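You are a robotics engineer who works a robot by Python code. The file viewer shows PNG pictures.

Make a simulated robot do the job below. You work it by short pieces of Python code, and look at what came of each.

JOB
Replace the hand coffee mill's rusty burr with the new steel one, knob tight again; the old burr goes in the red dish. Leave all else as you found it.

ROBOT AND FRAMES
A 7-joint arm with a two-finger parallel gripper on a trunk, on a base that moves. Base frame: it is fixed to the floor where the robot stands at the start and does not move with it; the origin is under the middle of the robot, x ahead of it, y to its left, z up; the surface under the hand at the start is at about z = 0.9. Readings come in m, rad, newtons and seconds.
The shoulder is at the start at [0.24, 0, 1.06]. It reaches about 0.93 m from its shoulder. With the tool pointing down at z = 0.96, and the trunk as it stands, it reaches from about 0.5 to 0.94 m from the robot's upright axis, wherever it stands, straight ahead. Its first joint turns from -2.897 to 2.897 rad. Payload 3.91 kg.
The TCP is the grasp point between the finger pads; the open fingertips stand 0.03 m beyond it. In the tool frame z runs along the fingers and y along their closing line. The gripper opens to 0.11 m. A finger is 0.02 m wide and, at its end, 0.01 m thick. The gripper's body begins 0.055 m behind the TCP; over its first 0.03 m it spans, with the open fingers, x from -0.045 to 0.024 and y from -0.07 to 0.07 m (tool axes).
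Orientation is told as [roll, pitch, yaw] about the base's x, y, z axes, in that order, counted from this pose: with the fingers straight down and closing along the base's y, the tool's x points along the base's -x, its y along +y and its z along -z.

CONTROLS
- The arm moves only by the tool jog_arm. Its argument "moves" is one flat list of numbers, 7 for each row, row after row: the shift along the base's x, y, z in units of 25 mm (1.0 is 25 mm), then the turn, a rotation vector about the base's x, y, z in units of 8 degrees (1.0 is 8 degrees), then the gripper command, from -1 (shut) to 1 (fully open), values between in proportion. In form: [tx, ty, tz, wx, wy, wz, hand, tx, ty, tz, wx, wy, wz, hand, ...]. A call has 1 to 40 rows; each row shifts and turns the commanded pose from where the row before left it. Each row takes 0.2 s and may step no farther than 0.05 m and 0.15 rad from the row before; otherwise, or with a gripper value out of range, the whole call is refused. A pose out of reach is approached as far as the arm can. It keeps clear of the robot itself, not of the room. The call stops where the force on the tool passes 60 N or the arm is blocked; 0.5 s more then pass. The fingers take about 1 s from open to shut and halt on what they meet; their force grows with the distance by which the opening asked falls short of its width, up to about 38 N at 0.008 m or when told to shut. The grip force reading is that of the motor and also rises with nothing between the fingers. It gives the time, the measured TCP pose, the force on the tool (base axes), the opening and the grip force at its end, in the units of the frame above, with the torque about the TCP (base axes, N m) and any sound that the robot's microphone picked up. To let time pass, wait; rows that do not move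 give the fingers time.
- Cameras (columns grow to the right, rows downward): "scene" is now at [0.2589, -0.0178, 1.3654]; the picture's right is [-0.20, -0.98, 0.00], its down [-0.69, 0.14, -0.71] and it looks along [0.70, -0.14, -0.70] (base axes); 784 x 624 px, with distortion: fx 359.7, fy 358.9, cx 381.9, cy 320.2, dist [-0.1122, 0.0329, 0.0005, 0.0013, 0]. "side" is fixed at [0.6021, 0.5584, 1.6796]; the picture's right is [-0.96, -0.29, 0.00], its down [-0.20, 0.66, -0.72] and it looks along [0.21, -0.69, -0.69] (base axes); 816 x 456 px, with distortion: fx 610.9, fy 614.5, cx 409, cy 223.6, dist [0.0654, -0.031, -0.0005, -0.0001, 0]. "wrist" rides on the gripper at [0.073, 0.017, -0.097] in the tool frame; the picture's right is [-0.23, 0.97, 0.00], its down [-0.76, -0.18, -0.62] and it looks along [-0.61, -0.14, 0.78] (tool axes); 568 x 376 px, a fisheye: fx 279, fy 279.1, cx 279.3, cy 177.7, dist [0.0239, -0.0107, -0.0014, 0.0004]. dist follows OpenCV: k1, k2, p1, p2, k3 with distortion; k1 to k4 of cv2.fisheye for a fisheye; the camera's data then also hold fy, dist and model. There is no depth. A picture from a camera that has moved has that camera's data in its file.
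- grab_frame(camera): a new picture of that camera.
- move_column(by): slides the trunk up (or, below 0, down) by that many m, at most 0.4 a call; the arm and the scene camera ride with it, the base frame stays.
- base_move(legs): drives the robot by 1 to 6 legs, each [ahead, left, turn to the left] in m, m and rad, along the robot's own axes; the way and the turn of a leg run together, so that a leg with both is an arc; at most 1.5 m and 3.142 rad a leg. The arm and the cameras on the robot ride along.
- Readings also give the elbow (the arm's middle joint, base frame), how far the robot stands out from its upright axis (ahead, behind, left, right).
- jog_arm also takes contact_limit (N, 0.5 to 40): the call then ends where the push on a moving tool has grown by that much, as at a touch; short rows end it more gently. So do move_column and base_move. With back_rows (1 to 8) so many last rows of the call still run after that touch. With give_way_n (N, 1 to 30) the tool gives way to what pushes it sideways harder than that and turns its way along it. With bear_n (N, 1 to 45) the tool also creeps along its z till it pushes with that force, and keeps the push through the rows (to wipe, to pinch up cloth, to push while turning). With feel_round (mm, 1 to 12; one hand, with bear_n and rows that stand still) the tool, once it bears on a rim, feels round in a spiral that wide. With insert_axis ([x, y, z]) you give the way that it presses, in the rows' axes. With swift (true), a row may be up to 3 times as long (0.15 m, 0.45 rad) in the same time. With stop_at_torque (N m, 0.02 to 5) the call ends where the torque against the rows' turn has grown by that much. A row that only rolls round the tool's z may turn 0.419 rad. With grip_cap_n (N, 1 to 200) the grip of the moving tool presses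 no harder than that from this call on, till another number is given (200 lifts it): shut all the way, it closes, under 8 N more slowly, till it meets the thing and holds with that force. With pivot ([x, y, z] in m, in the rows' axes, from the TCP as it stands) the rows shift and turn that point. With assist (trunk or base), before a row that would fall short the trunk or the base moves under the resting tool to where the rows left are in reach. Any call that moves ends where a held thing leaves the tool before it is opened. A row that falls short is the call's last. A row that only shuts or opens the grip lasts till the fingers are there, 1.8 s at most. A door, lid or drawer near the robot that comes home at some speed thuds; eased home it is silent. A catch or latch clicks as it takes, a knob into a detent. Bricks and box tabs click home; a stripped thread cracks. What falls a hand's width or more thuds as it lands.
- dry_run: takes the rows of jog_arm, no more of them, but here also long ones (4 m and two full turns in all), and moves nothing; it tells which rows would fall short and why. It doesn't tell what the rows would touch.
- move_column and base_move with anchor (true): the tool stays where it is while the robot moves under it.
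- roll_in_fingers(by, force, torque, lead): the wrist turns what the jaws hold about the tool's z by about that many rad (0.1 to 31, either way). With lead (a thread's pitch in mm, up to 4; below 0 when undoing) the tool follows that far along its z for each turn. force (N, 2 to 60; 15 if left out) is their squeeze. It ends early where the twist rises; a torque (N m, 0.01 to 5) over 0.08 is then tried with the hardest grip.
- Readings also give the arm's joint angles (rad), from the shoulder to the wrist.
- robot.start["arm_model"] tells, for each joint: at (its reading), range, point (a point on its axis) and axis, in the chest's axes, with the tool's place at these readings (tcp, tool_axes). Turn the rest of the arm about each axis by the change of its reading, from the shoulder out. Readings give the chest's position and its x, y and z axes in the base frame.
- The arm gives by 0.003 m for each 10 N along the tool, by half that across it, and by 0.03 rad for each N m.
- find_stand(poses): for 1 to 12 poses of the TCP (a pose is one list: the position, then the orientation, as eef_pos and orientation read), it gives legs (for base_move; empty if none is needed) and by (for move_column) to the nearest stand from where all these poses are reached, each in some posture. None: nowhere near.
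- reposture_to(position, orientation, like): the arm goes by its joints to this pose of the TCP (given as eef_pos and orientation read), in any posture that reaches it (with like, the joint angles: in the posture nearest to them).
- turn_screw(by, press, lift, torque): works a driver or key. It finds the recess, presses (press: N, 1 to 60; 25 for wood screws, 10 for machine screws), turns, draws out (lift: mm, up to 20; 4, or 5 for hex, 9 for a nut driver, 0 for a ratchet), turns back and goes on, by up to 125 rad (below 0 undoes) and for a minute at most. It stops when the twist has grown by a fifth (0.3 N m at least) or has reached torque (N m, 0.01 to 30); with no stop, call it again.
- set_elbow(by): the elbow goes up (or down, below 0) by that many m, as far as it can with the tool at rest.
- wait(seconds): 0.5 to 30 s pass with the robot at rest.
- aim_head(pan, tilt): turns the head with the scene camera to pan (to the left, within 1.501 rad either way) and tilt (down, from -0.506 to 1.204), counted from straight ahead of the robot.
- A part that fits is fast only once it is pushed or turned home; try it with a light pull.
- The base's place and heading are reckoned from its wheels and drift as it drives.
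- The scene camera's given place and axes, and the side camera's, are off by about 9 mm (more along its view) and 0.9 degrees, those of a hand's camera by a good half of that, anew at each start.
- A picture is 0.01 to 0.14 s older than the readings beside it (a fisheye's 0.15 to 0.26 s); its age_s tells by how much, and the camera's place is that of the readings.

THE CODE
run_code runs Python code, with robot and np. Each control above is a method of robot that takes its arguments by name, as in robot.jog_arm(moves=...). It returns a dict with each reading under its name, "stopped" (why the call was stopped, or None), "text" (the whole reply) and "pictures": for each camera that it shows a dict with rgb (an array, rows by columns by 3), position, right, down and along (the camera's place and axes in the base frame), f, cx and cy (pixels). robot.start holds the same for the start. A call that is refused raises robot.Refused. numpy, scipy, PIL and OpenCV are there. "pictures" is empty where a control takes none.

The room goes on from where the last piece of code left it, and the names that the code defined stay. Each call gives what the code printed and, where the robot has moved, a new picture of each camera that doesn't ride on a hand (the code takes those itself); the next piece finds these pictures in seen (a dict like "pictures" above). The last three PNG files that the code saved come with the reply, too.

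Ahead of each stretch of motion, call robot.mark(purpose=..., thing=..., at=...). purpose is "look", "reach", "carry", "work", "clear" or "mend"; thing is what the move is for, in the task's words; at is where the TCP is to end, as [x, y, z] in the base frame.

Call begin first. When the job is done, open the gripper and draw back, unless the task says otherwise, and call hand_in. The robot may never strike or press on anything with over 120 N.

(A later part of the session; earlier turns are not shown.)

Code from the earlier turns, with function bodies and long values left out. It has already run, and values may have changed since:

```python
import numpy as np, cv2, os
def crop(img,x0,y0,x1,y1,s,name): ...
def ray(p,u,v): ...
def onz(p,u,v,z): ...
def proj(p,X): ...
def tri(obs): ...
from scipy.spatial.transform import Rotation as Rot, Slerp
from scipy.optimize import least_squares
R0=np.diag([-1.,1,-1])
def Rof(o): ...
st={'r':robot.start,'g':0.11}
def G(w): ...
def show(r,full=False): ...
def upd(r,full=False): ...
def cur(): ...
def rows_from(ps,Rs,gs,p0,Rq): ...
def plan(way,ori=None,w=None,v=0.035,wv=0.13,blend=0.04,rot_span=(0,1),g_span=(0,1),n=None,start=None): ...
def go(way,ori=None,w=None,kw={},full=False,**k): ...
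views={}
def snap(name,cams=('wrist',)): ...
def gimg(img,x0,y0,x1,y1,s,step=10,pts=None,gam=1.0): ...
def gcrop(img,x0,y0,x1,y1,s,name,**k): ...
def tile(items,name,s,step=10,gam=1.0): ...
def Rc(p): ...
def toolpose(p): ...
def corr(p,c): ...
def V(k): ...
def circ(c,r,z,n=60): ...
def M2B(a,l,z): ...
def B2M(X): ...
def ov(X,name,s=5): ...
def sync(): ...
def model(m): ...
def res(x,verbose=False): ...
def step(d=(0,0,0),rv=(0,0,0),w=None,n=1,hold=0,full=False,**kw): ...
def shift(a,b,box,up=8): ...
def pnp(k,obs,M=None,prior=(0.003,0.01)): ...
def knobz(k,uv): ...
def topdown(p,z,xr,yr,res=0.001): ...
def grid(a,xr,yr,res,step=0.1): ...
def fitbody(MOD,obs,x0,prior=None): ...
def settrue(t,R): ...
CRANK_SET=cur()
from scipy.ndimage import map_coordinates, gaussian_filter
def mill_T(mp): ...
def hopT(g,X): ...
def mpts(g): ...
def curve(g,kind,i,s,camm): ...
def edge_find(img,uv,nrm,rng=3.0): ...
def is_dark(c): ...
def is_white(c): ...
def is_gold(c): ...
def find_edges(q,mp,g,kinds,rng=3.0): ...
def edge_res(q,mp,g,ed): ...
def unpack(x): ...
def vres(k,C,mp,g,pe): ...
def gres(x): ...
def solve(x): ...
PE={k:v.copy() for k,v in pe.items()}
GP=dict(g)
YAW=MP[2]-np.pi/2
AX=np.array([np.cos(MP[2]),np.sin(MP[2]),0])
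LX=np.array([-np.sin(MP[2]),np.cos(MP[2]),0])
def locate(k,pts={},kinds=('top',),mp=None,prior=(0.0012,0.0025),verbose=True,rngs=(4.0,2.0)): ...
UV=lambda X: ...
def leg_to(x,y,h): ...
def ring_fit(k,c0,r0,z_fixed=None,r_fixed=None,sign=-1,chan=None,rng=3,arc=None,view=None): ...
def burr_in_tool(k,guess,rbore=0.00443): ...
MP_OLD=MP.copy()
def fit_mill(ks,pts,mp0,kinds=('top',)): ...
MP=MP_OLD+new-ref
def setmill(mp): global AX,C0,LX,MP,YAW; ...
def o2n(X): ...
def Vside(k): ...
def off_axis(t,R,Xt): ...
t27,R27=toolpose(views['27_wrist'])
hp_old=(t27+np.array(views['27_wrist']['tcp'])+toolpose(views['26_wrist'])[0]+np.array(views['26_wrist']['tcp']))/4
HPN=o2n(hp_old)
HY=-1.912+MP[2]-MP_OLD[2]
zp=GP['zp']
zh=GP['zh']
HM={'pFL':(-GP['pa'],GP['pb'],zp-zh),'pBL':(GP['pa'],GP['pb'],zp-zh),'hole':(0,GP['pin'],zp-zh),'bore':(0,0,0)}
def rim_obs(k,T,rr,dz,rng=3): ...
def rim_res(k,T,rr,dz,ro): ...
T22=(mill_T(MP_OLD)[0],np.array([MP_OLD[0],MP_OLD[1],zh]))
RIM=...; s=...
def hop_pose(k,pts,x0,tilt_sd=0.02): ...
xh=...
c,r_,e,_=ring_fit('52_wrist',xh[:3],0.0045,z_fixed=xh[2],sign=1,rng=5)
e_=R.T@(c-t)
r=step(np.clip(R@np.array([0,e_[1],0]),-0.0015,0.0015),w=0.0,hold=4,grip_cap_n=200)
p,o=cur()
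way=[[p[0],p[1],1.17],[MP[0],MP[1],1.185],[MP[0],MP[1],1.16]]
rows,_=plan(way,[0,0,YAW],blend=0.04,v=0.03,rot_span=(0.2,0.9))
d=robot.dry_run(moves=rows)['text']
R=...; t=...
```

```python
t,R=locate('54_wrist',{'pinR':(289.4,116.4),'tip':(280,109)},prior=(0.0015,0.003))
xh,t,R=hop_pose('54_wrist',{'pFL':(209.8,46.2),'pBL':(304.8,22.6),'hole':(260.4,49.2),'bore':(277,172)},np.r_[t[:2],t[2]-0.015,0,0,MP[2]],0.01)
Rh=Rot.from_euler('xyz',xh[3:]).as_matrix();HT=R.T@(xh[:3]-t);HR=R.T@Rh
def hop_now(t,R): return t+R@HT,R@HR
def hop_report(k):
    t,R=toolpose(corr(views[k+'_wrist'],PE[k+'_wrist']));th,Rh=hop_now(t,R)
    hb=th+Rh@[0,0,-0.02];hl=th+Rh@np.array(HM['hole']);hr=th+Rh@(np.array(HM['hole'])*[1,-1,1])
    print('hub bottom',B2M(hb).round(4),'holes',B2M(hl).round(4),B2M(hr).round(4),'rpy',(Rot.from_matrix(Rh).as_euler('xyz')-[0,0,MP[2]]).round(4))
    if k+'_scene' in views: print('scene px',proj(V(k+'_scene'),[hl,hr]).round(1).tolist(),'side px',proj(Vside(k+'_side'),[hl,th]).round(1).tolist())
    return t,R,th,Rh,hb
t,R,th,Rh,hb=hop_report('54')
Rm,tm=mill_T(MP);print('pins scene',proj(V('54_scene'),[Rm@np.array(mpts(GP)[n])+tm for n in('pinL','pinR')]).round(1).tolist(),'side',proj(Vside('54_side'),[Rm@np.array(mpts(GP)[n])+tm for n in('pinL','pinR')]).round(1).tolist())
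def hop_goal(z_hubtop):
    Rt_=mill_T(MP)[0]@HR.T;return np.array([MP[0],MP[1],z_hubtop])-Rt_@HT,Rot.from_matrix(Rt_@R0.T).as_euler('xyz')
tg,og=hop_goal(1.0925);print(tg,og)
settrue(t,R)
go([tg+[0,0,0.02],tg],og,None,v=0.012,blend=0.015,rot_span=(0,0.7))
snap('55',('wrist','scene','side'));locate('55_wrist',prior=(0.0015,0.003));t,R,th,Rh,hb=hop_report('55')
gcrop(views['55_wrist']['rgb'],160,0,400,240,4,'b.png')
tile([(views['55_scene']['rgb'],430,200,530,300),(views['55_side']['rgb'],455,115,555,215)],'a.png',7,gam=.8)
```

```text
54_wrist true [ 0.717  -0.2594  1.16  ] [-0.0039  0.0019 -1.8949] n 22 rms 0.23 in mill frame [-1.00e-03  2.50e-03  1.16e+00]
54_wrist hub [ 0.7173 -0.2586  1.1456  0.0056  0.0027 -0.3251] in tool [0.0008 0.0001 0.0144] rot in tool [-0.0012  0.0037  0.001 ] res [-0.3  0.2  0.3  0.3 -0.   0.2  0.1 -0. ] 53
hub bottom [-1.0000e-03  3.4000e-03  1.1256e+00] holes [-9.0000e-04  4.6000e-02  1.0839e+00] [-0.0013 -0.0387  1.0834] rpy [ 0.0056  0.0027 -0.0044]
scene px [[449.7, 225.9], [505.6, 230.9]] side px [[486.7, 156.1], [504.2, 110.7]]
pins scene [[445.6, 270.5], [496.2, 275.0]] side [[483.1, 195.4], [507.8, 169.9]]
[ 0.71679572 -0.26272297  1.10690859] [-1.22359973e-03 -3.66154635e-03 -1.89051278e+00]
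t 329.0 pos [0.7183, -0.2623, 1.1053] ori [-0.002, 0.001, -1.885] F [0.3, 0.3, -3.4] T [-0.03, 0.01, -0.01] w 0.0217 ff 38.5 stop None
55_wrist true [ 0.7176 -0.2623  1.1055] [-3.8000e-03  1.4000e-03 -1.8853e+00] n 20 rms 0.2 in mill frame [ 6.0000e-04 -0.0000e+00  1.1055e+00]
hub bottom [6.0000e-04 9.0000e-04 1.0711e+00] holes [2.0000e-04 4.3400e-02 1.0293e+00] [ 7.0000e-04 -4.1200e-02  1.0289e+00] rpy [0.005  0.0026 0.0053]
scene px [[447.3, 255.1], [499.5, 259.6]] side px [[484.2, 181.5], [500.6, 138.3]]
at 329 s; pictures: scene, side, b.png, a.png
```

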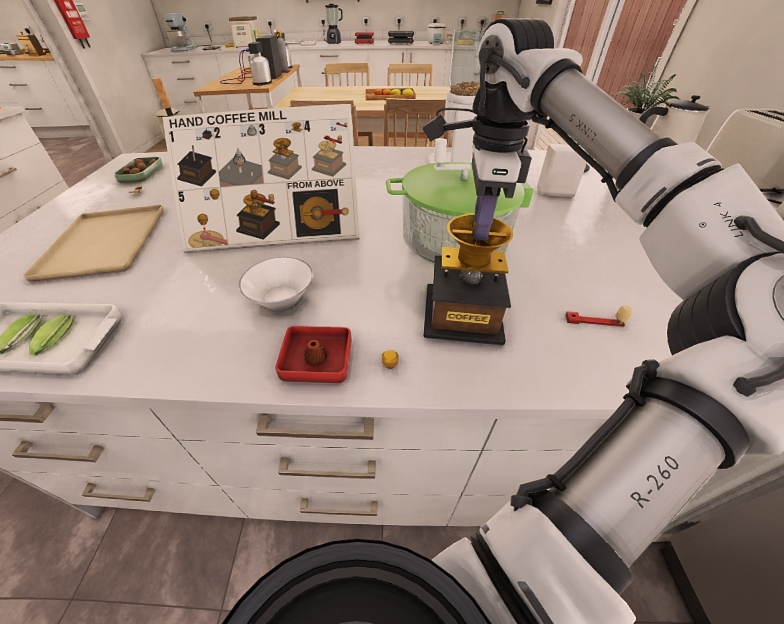

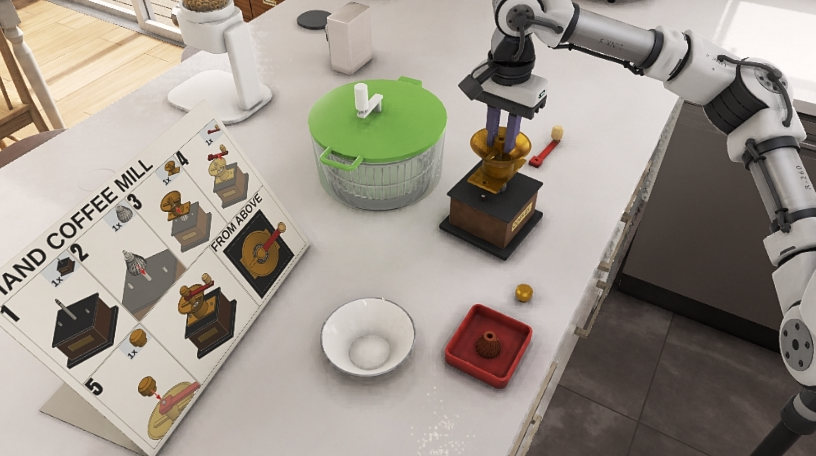

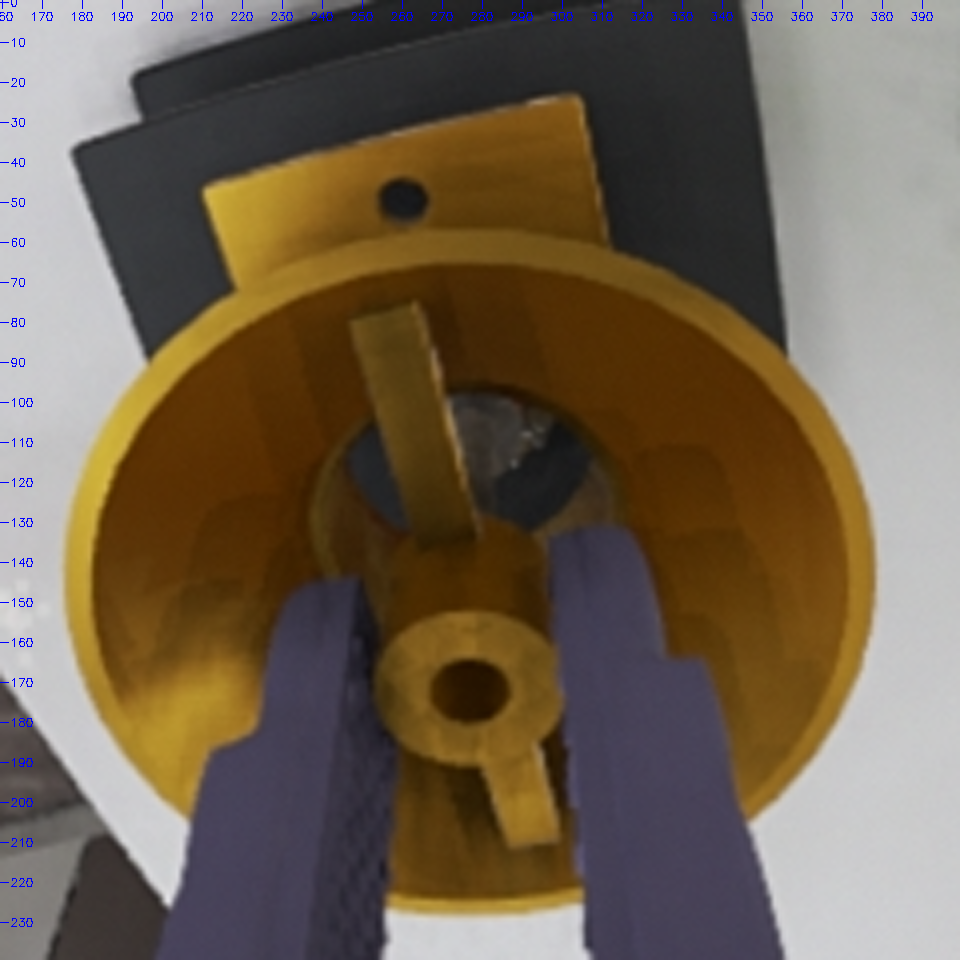

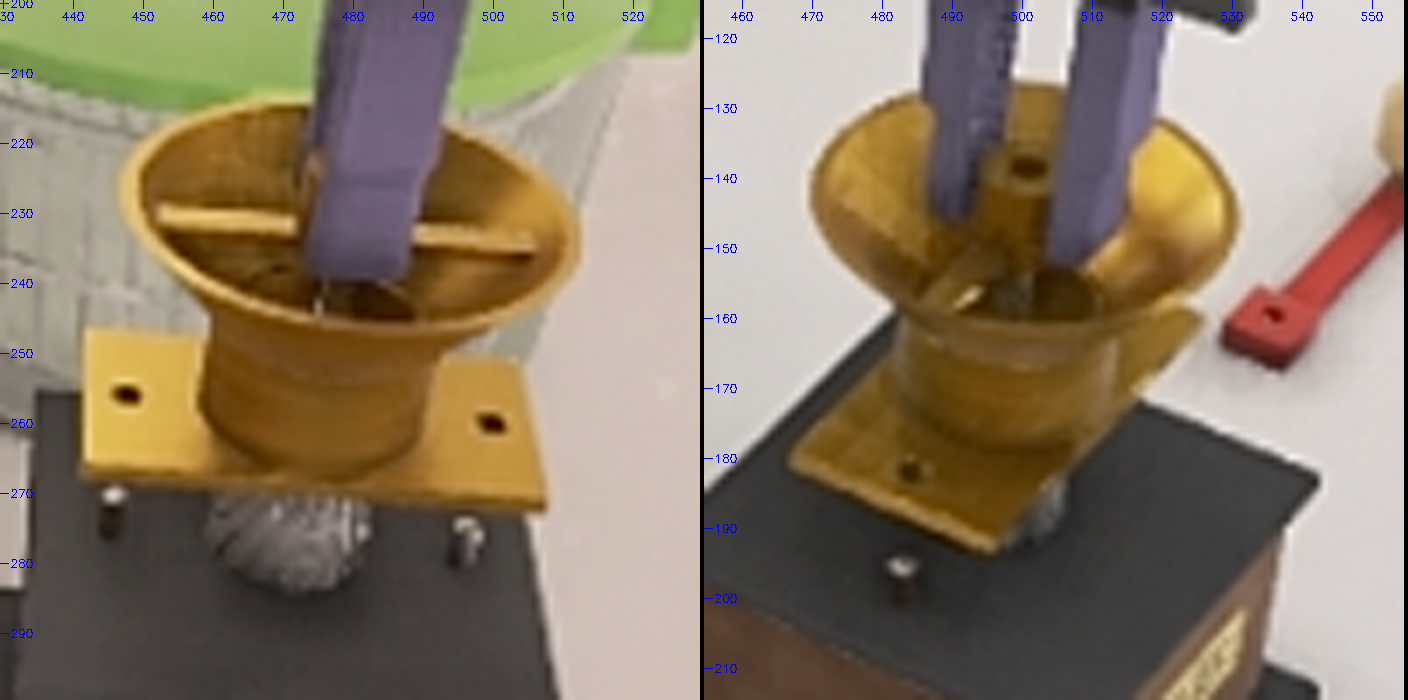

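```python
def down_rows(d,dz,stepz=0.002,rv=(0,0,0),n1=1):
    g_=G(st['g']);n=int(np.ceil(abs(dz)/stepz));rows=[]
    for i in range(n):
        f=1/n1 if i<n1 else 0
        rows+=[d[0]*f/0.025,d[1]*f/0.025,dz/n/0.025,*(np.array(rv)*f/np.radians(8)),g_]
    return [float(x) for x in rows]
d=-0.0005*AX-0.0007*LX
r=upd(robot.jog_arm(moves=down_rows(d,-0.0115,rv=(0,0,-0.004)),contact_limit=3.5))
snap('56',('wrist','scene','side'));locate('56_wrist',prior=(0.0015,0.003));t,R,th,Rh,hb=hop_report('56')
if not r['stopped']:
    d=np.array([MP[0]-hb[0],MP[1]-hb[1]]);d=d if np.linalg.norm(d)>0.0003 else d*0
    r=upd(robot.jog_arm(moves=down_rows(d*0.8,-0.0275),contact_limit=5),True)
    snap('57',('wrist','scene','side'));locate('57_wrist',prior=(0.0015,0.003));t,R,th,Rh,hb=hop_report('57')
    tile([(views[k]['rgb'],160,0,400,240) for k in('57_wrist','23_wrist')],'b.png',3.3)
    tile([(views['57_scene']['rgb'],430,200,530,300),(views['57_side']['rgb'],455,115,555,215)],'a.png',7,gam=.8)
```

```text
t 330.8 pos [0.7182, -0.264, 1.099] ori [-0.003, -0.004, -1.89] F [0.1, 1.3, -2.8] T [0.04, 0.0, -0.01] w 0.0217 ff 37.9 stop stopped in row 6: the force on the tool changed by as much as was asked; the commanded pose now lies on the row's line, as far along as the tool got
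56_wrist true [ 0.7169 -0.2634  1.099 ] [-0.0029 -0.0041 -1.8915] n 23 rms 0.18 in mill frame [ 3.000e-04 -1.300e-03  1.099e+00]
hub bottom [ 3.0000e-04 -7.0000e-04  1.0646e+00] holes [3.0000e-04 4.1600e-02 1.0226e+00] [ 2.0000e-04 -4.3000e-02  1.0226e+00] rpy [-0.0005  0.0017 -0.001 ]
scene px [[447.8, 258.6], [499.8, 263.1]] side px [[484.4, 184.1], [500.8, 141.3]]
at 331 s; pictures: scene, side
```

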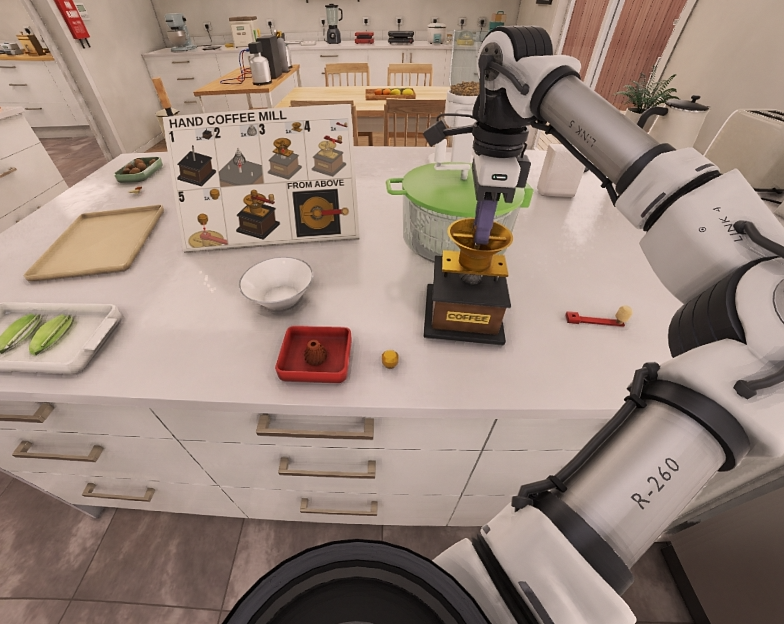

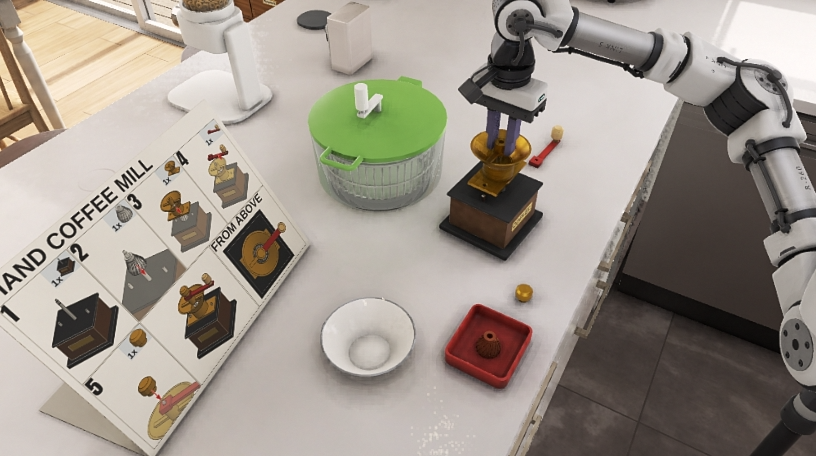

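```python
d=-0.0002*AX+0.0007*LX
rows=[d[0]/0.025,d[1]/0.025,0,0,0,0,-1]+down_rows(d*0,-0.015)
r=upd(robot.jog_arm(moves=[float(x) for x in rows],contact_limit=5))
snap('57',('wrist','scene','side'));locate('57_wrist',prior=(0.0015,0.003));t,R,th,Rh,hb=hop_report('57')
tile([(views[k]['rgb'],160,0,400,240) for k in('57_wrist','24_wrist')],'b.png',3.3)
tile([(views['57_scene']['rgb'],430,200,530,300),(views['57_side']['rgb'],455,115,555,215)],'a.png',7,gam=.8)
```

```text
t 332.9 pos [0.7172, -0.2629, 1.0833] ori [-0.003, -0.006, -1.89] F [0.5, 0.7, -4.0] T [-0.02, -0.02, 0.01] w 0.0217 ff 37.7 stop None
57_wrist true [ 0.7167 -0.2625  1.0847] [-0.0039 -0.0021 -1.8906] n 23 rms 0.19 in mill frame [-3.0000e-04 -5.0000e-04  1.0847e+00]
hub bottom [-3.0000e-04  3.0000e-04  1.0503e+00] holes [-4.0000e-04  4.2600e-02  1.0084e+00] [-4.0000e-04 -4.2000e-02  1.0083e+00] rpy [ 0.0016  0.0027 -0.0001]
scene px [[446.2, 265.8], [497.4, 270.3]] side px [[483.7, 191.0], [499.9, 148.7]]
at 333 s; pictures: scene, side, b.png, a.png
```

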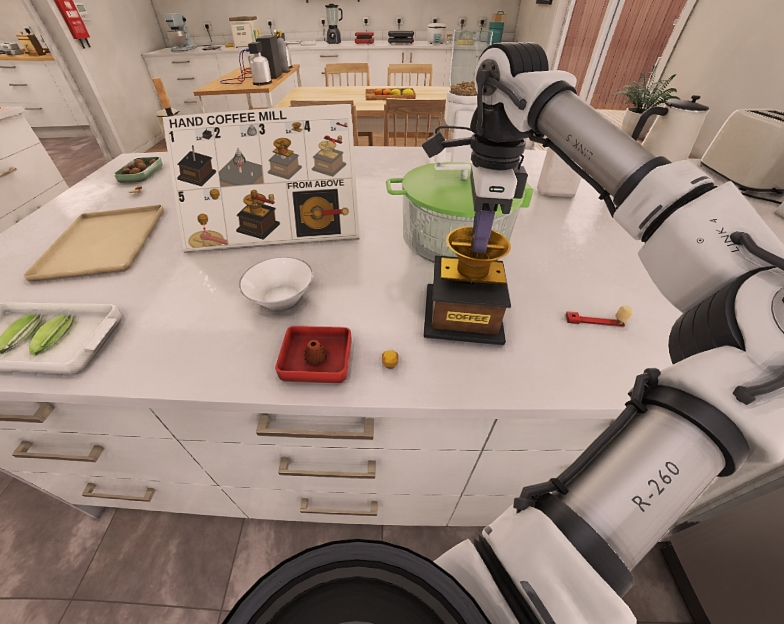

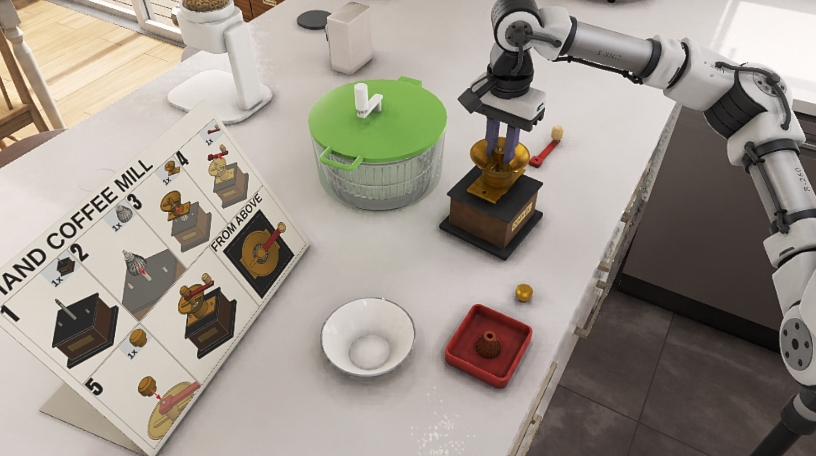

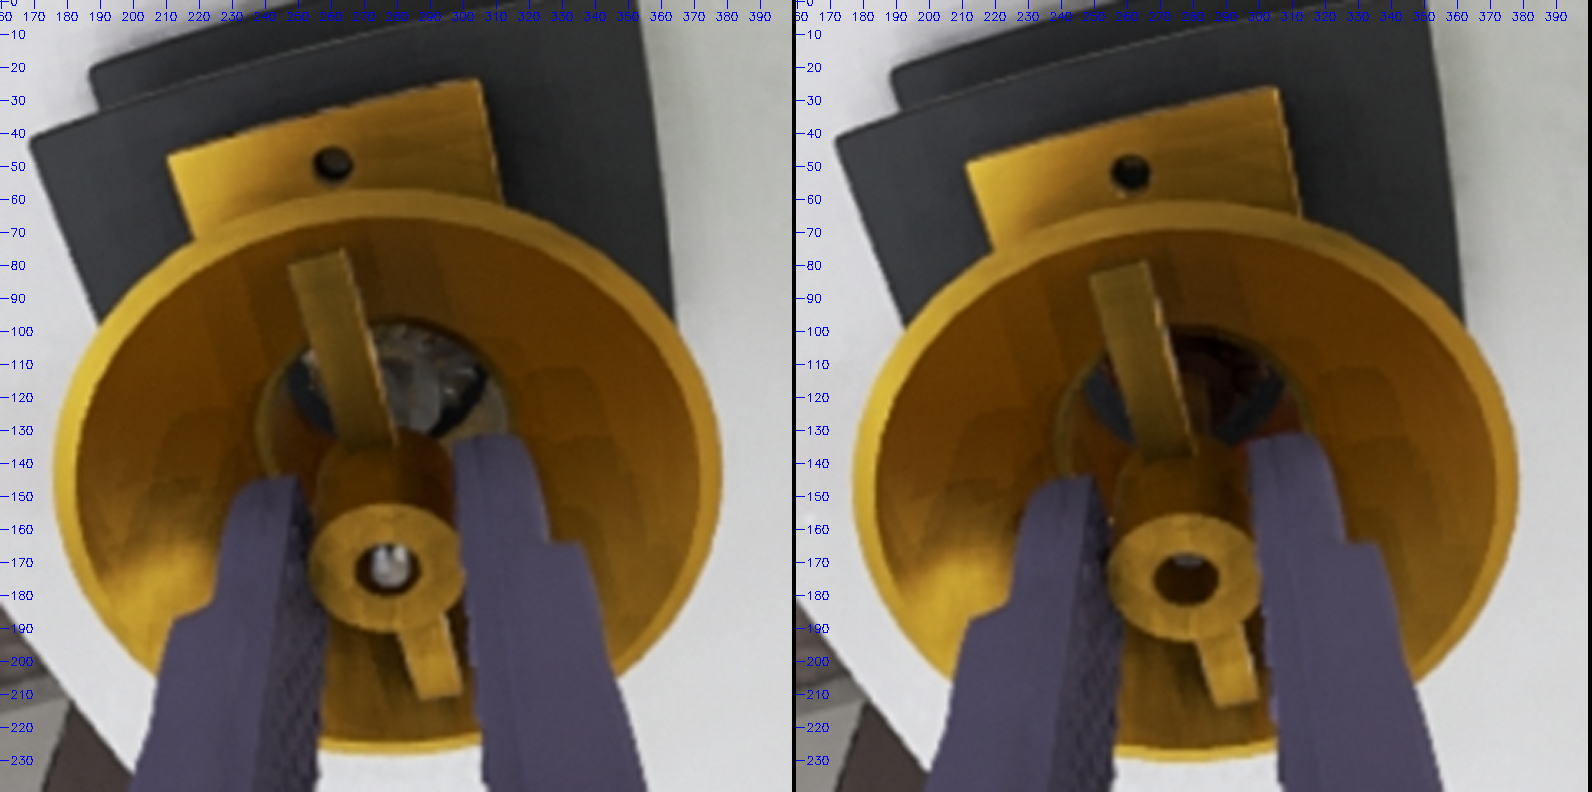

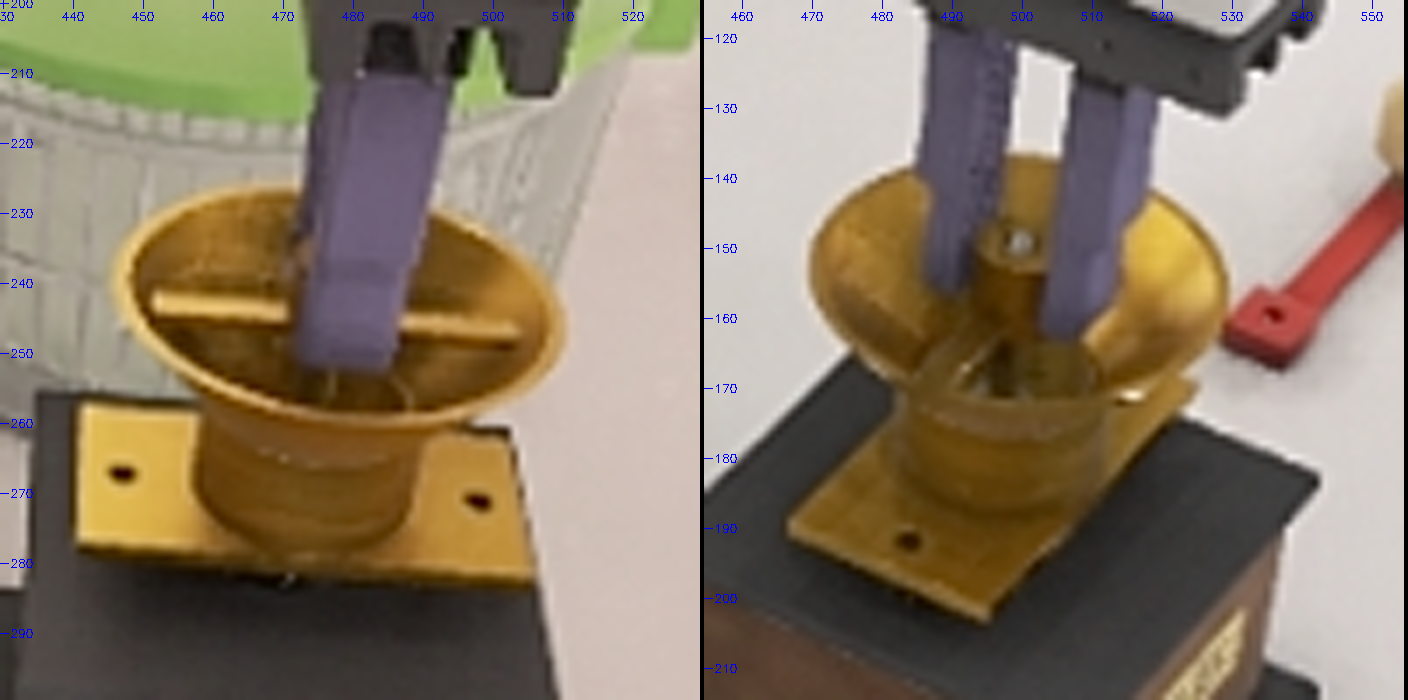

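```python
r=upd(robot.jog_arm(moves=down_rows(0.0002*AX,-0.0195,0.0015),contact_limit=6),True)
snap('58',('wrist','scene','side'));locate('58_wrist',prior=(0.0015,0.003));t,R,th,Rh,hb=hop_report('58')
tile([(views[k]['rgb'],160,0,400,240) for k in('58_wrist','23_wrist')],'b.png',3.3)
tile([(views['58_side']['rgb'],455,125,545,225),(views['22_side']['rgb'],455,125,545,225)],'a.png',8,gam=.8)
```

```text
clock: 335.9
eef_pos: [0.7177, -0.2629, 1.07]
orientation: [-0.002, -0.004, -1.893]
force: [-0.8, -0.7, -1.4]
torque: [0.06, -0.07, -0.02]
grip_width: 0.0217
finger_force: 38.5
joint angles: [1.319, 1.855, -1.311, 1.534, -1.288, 1.834, -0.946]
elbow: [0.376, -0.3343, 1.1722]
joints allow a turn about the tool's z of: [1.92, -2.094]
trunk travel left (down, up): [-0.579, 0.104]
robot x, y, heading: [0.0145, -0.016, 0.017]
stands out: [0.763, 0.34, 0.34, 0.391]
chest position: [0.1537, -0.0124, 1.0627]
chest axes: [[0.9999, 0.0162, -0.0001], [-0.0162, 0.9999, 0.0001], [0.0001, -0.0001, 1.0]]
head pan, tilt: [-0.199, 0.778]
stopped in row 12: the force on the tool changed by as much as was asked; the commanded pose now lies on the row's line, as far along as the tool got
58_wrist true [ 0.7163 -0.2628  1.0703] [-1.1000e-03 -3.5000e-03 -1.8928e+00] n 23 rms 0.17 in mill frame [-6.0000e-04 -9.0000e-04  1.0703e+00]
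hub bottom [-5.0000e-04 -2.0000e-04  1.0359e+00] holes [-4.000e-04  4.210e-02  9.939e-01] [-6.000e-04 -4.250e-02  9.939e-01] rpy [ 0.0002 -0.0001 -0.0023]
scene px [[445.4, 272.6], [495.8, 277.2]] side px [[483.2, 197.4], [499.3, 155.7]]
at 336 s; pictures: scene, side, b.png, a.png
```

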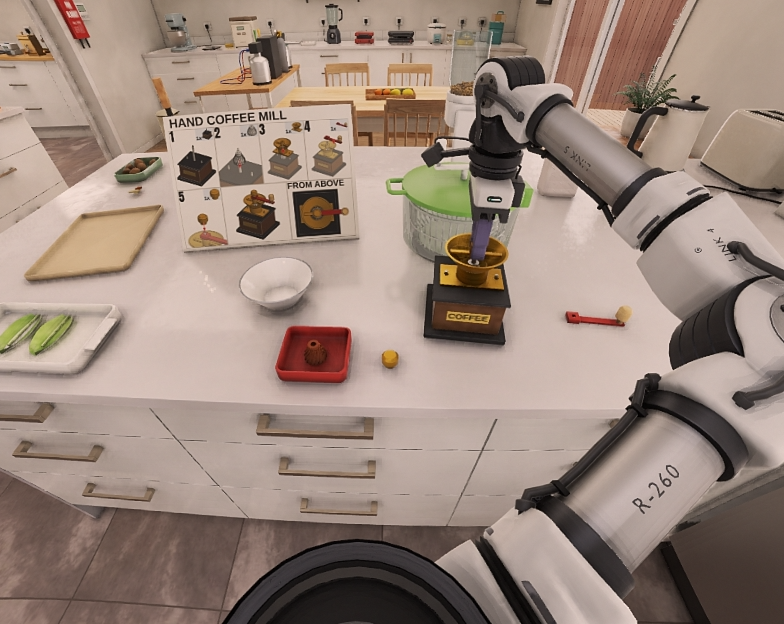

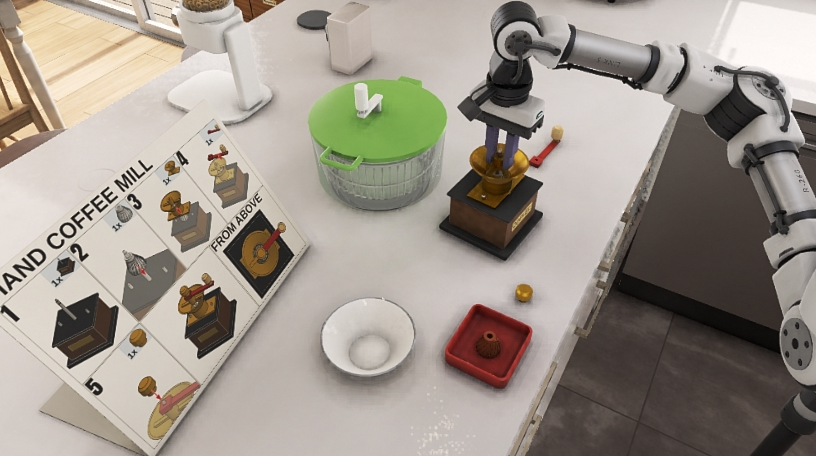

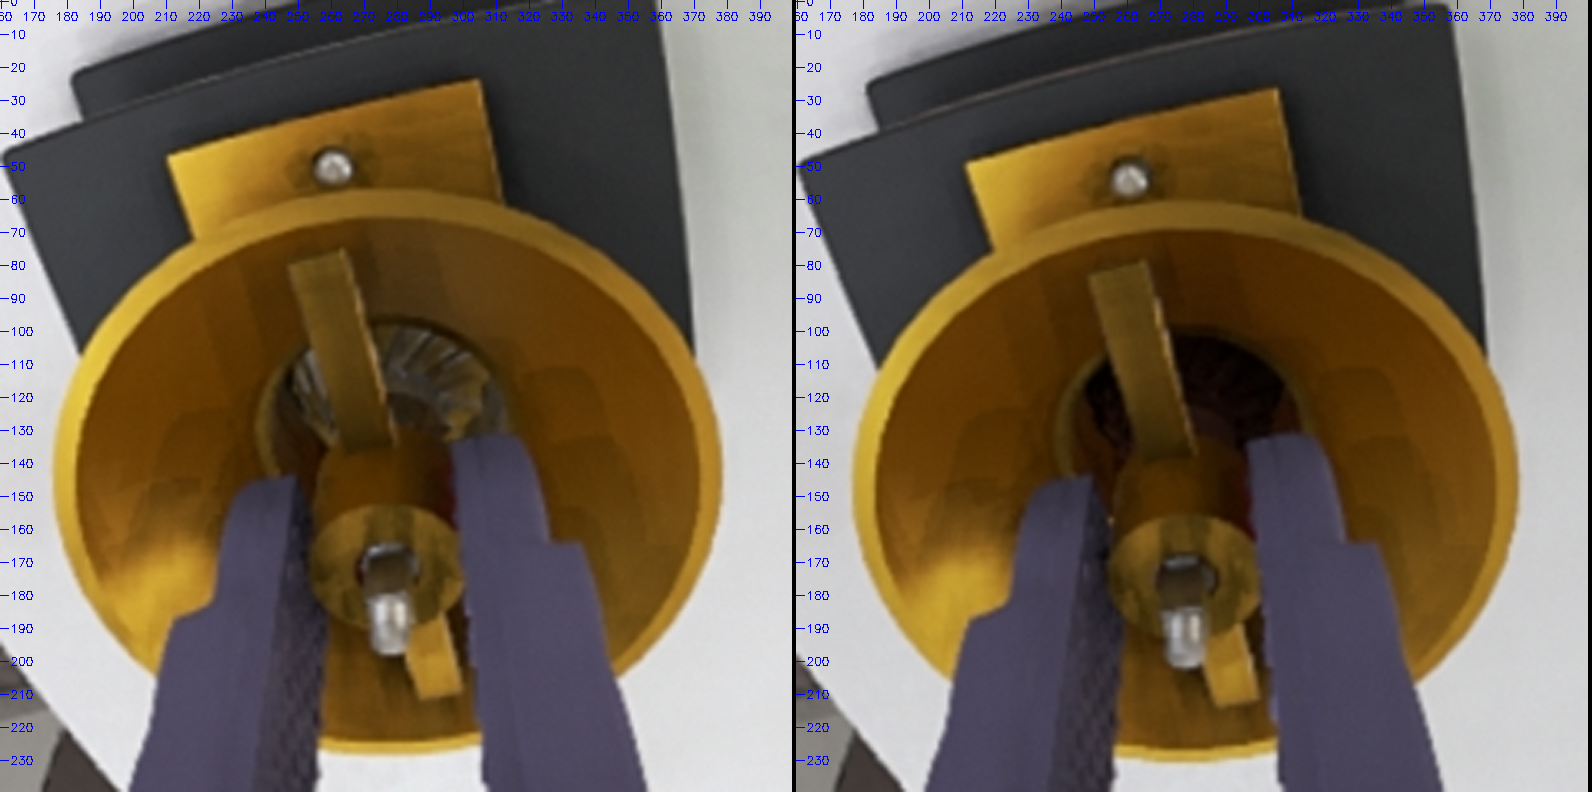

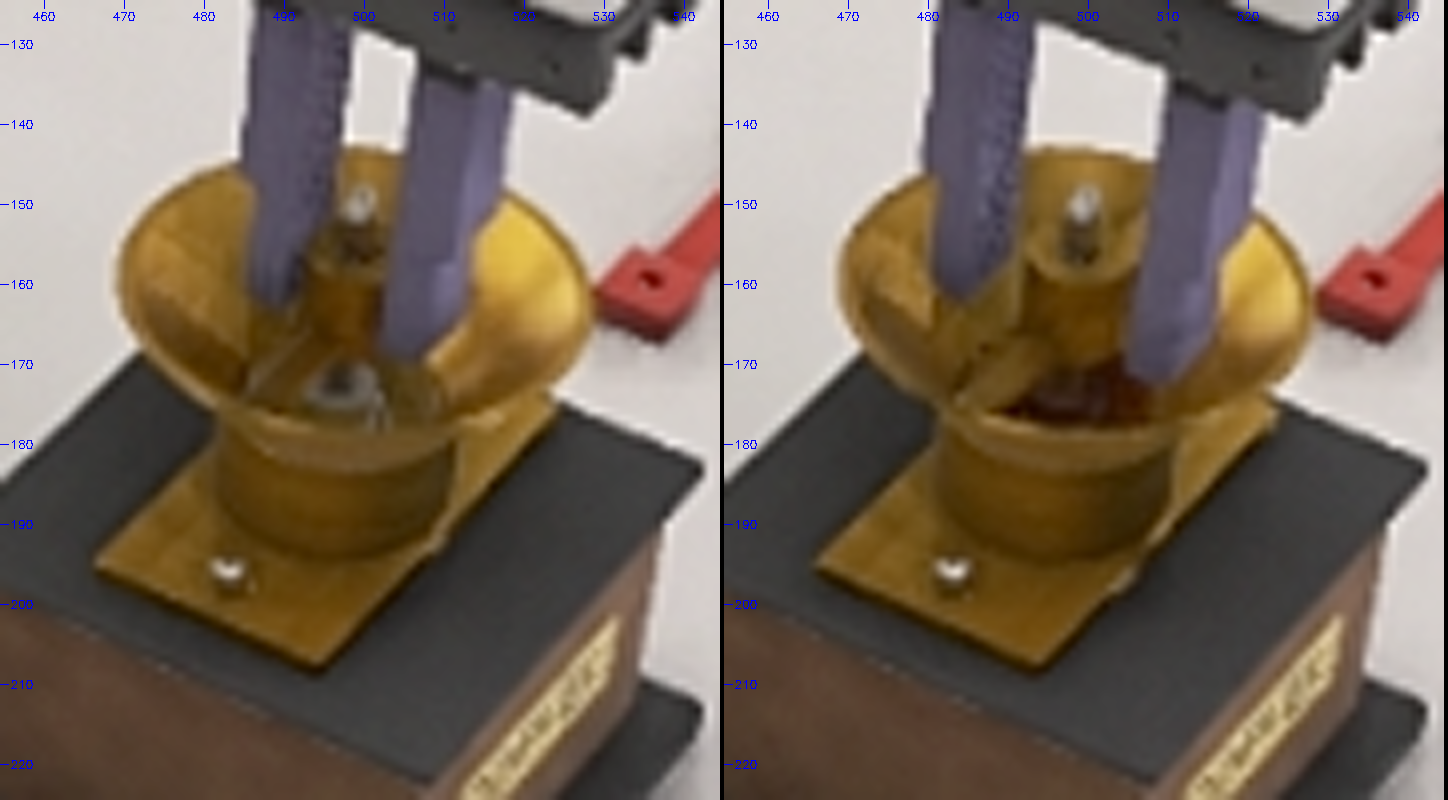

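```python
robot.mark(purpose='clear',thing='hopper',at=[MP[0],MP[1],1.125])
step(w=0.036,hold=1)
cp_old=(toolpose(views['19_wrist'])[0]+toolpose(views['20_wrist'])[0]+CRANK_SET[0])/3
CPN=o2n(cp_old);CY=-1.915+MP[2]-MP_OLD[2];print(CPN)
robot.mark(purpose='reach',thing='crank',at=[CPN[0],CPN[1],0.933])
p,o=cur()
go([[p[0],p[1],1.14],[CPN[0],CPN[1],1.11],[CPN[0],CPN[1],0.96]],[0,0,CY],None,blend=0.03)
snap('59',('wrist','scene','side'))
tile([(views['59_wrist']['rgb'],235,90,335,290),(views['20_wrist']['rgb'],235,90,335,290)],'b.png',6)
tile([(views['59_side']['rgb'],455,125,545,225),(views['21_side']['rgb'],455,125,545,225)],'a.png',8,gam=.8)
```

```text
t 336.9 pos [0.7161, -0.2625, 1.07] ori [-0.002, -0.003, -1.891] F [0.5, 0.3, 0.6] T [0.02, 0.0, 0.0] w 0.0357 ff 0.1 stop None
[ 0.66822297 -0.46217699  0.93294431]
t 340.6 pos [0.6688, -0.4625, 0.9603] ori [-0.002, -0.003, -1.891] F [-0.7, 0.4, -0.7] T [0.0, -0.01, 0.0] w 0.0357 ff 0.1 stop None
at 341 s; pictures: scene, side, b.png, a.png
```

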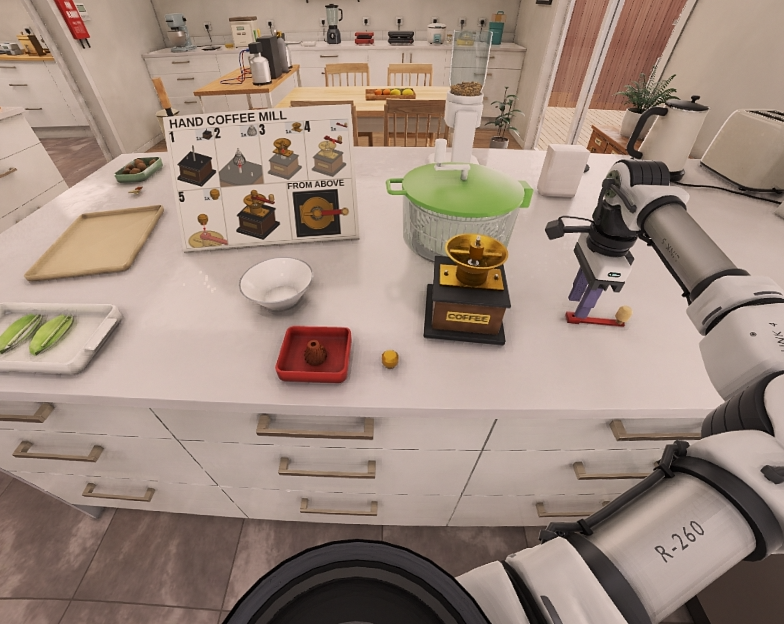

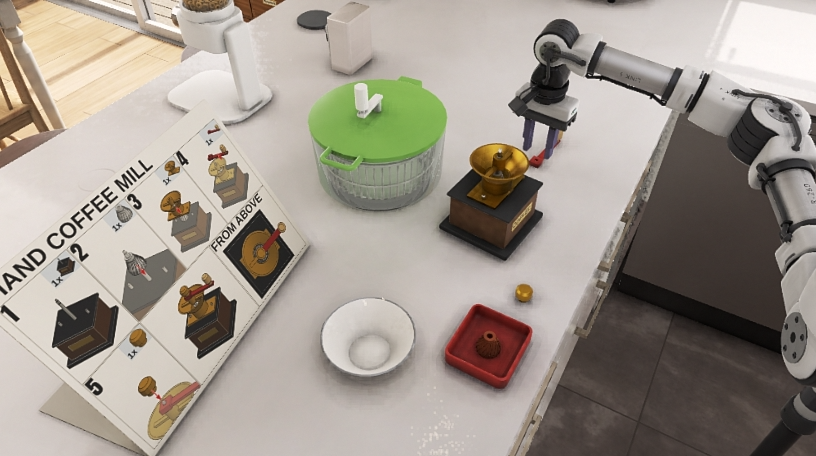

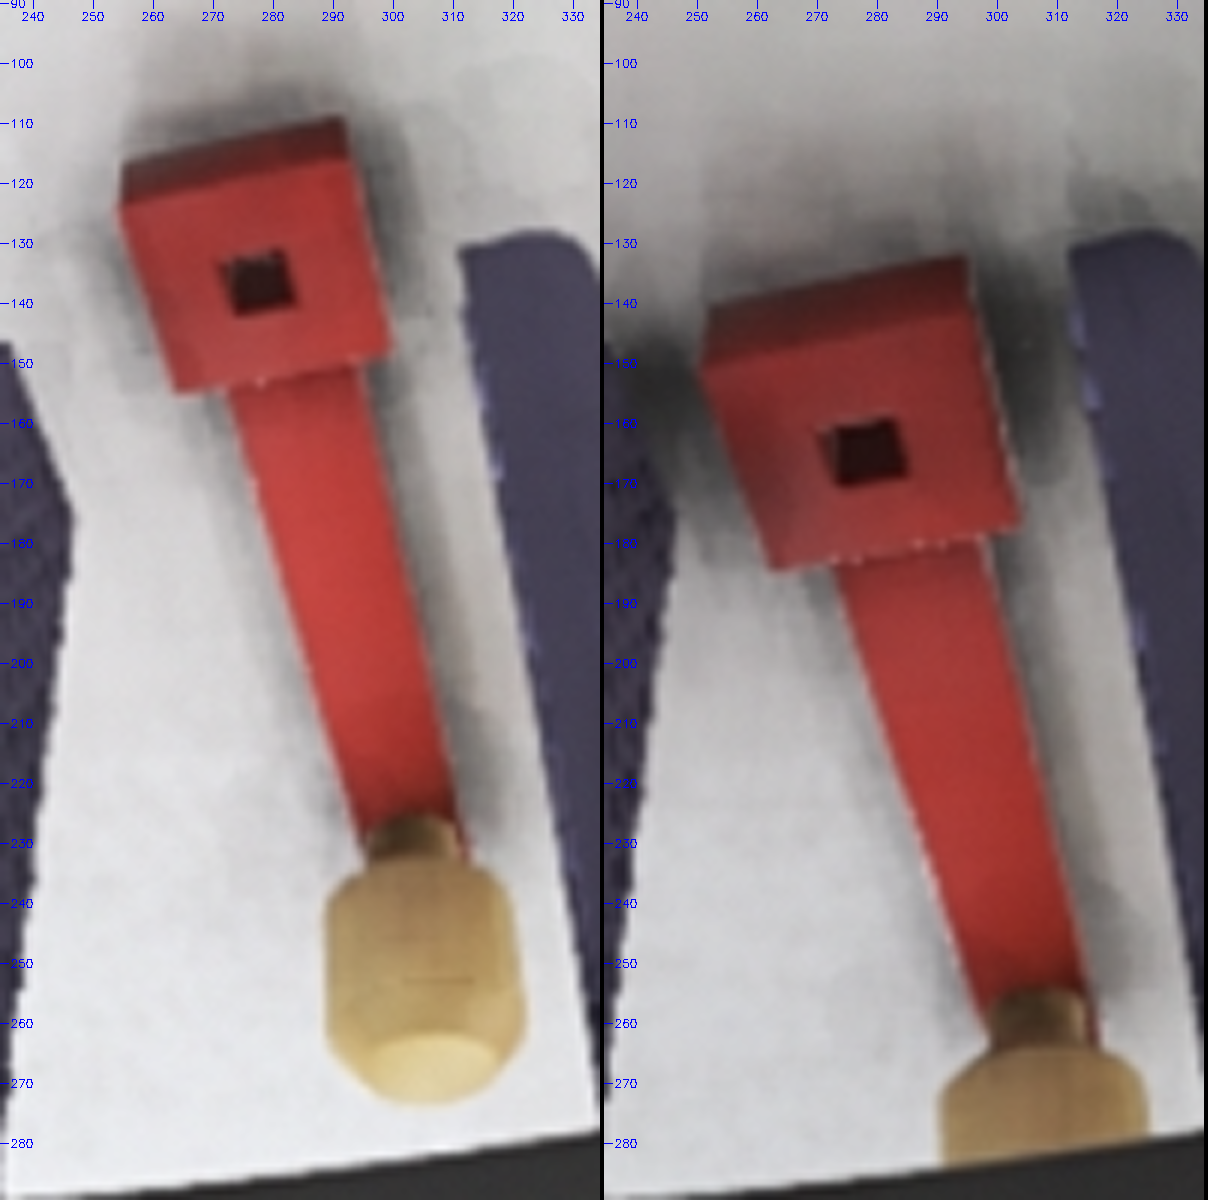

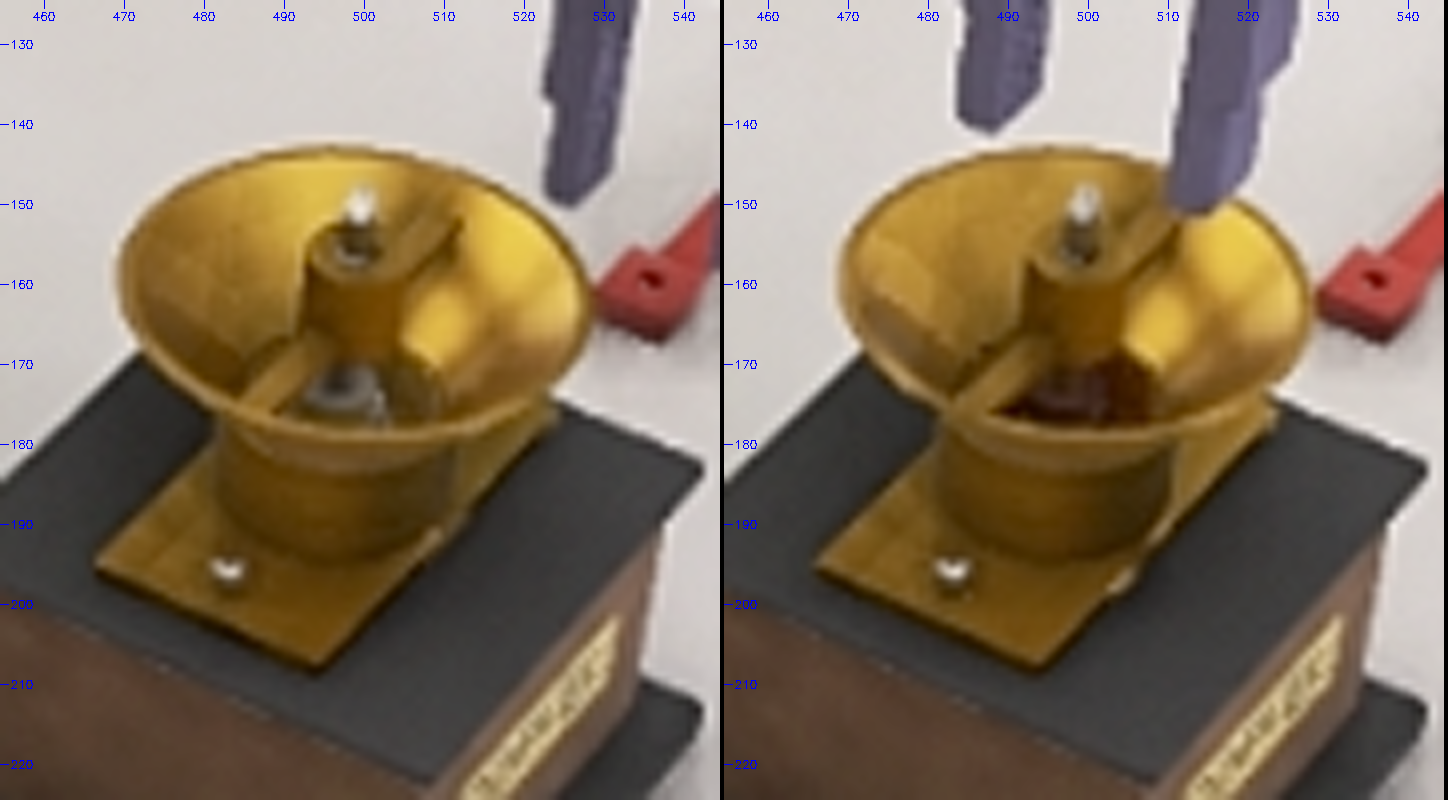

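```python
def crk(h,th,wr,wz): return {'FLb':(-h,h,0),'BLb':(h,h,0),'FLt':(-h,h,th),'BLt':(h,h,th),'FRt':(-h,-h,th),'BRt':(h,-h,th),'hole':(0,0,th),'wood':(0,-wr,wz)}
OC={'3_wrist':{'FLb':(249.3,124),'BLb':(290.5,115),'FLt':(249.5,132.5),'BLt':(293,123.5)},
'2_wrist':{'FLb':(269.3,87.5),'BLb':(298.5,82.5),'wood':(307.3,214.3)},'1_wrist':{'FLb':(265.5,164),'BLb':(284.5,174.5),'wood':(223,252.3)},
'0_scene':{'wood':(549.3,224)},'0_side':{'wood':(527.5,111)}}
O59={'FLb':(255,116.5),'BLb':(291.6,108.6),'FLt':(254.3,124.2),'BLt':(293.3,116),'FRt':(263.7,155.3),'BRt':(300,147.7),'hole':(277.4,136.9),'wood':(307,267.5)}
O20={'FLb':(252,140.7),'BLb':(294.7,131.8),'FLt':(250.5,150.3),'BLt':(297,141),'FRt':(262.2,185),'BRt':(304.3,177),'hole':(277.5,165)}
def f(x):
    K=crk(*x[:4]);r=[]
    Rm=Rot.from_euler('z',x[7]).as_matrix();tm=np.array([MP_OLD[0]+x[5],MP_OLD[1]+x[6],x[4]])
    for k,o in OC.items(): r+=[(proj(V(k),Rm@np.array(K[n])+tm)[0]-uv)/0.4 for n,uv in o.items()]
    for k,o,y in(('59_wrist',O59,x[8:12]),('20_wrist',O20,x[12:16])):
        Rm=Rot.from_euler('z',y[3]).as_matrix();r+=[(proj(V(k),Rm@np.array(K[n])+y[:3])[0]-uv)/0.4 for n,uv in o.items()]
    return np.concatenate(r+[x[5:7]/0.0002,[(x[4]-1.0556)/0.0005]])
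s=least_squares(f,np.r_[0.011,0.0098,0.0872,0.04,1.0556,0,0,MP_OLD[2],CPN[0],CPN[1],0.902,MP[2],0.645,-0.468,0.902,MP_OLD[2]],x_scale=0.01,loss='soft_l1')
print(s.x.round(4),s.fun.std(),np.sqrt(np.diag(np.linalg.inv(s.jac.T@s.jac))).round(4));KM=crk(*s.x[:4]);xc=s.x[8:12]
for k,y in(('20_wrist',s.x[12:16]),('59_wrist',xc)):
    t,R=toolpose(views[k]);print(k,'hub bottom in tool',(R.T@(y[:3]-t)).round(4),t.round(4))
```

```text
[ 1.0900e-02  9.1000e-03  8.7200e-02  4.0200e-02  1.0563e+00 -1.0000e-04
 -0.0000e+00 -3.5290e-01  6.6830e-01 -4.6350e-01  8.9990e-01 -3.1740e-01
  6.4360e-01 -4.7040e-01  8.9990e-01 -3.4390e-01] 1.1582233532710484 [0.0001 0.0003 0.0007 0.0007 0.0004 0.0001 0.0002 0.0045 0.0003 0.0004
 0.0008 0.0035 0.0004 0.0007 0.0012 0.0078]
20_wrist hub bottom in tool [-0.002   0.0001  0.0331] [ 0.6442 -0.4684  0.9331]
59_wrist hub bottom in tool [-0.0022 -0.0002  0.0606] [ 0.6694 -0.4614  0.9605]
at 341 s; pictures: none, as the robot has not moved
```

```python
t,R=toolpose(views['59_wrist']);settrue(t,R)
go([[xc[0],xc[1],xc[2]+0.032]],[0,0,xc[3]-np.pi/2],None,v=0.012)
snap('60',('wrist',))
r=step(w=0.0,hold=4);print(r['mean force'])
snap('61',('wrist',))
robot.mark(purpose='carry',thing='crank (onto the spindle)',at=[MP[0],MP[1],1.088])
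p,o=cur()
way=[[p[0],p[1],1.115],[MP[0],MP[1],1.135],[MP[0],MP[1],1.11]]
rows,_=plan(way,[0,0,YAW],blend=0.05,v=0.03,rot_span=(0.2,0.9));d=robot.dry_run(moves=rows)['text'];print(d)
if 'every row' in d and r['grip_width']>0.02:
    go(way,[0,0,YAW],blend=0.05,v=0.03,rot_span=(0.2,0.9))
    snap('62',('wrist','scene','side'))
    t,R=locate('62_wrist',kinds=('top','plate'),prior=(0.0015,0.003))
    gcrop(views['62_wrist']['rgb'],235,95,335,290,6,'b.png')
    gcrop(views['62_wrist']['rgb'],160,0,400,240,4,'c.png')
    tile([(views['62_scene']['rgb'],455,200,560,270),(views['62_side']['rgb'],475,105,545,175)],'a.png',9,gam=.8)
```

```text
t 341.7 pos [0.6688, -0.4648, 0.9304] ori [-0.002, -0.003, -1.891] F [0.0, 1.1, -0.4] T [0.01, 0.04, 0.02] w 0.0357 ff 0.1 stop None
t 343.3 pos [0.6688, -0.465, 0.9304] ori [-0.001, 0.007, -1.892] F [0.0, 0.3, 0.0] T [-0.01, -0.01, -0.05] w 0.0211 ff 38.2 stop None
[-0.11, -0.13, 0.08]
every row is in reach
t 347.2 pos [0.7149, -0.2643, 1.1098] ori [0.0, -0.001, -1.892] F [0.2, 0.0, -1.2] T [0.02, -0.01, 0.02] w 0.0211 ff 37.8 stop None
62_wrist true [ 0.7153 -0.2622  1.1107] [-0.0019 -0.0021 -1.8946] n 52 rms 0.6 in mill frame [-1.7000e-03 -7.0000e-04  1.1107e+00]
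at 347 s; pictures: scene, side, b.png, c.png, a.png
```

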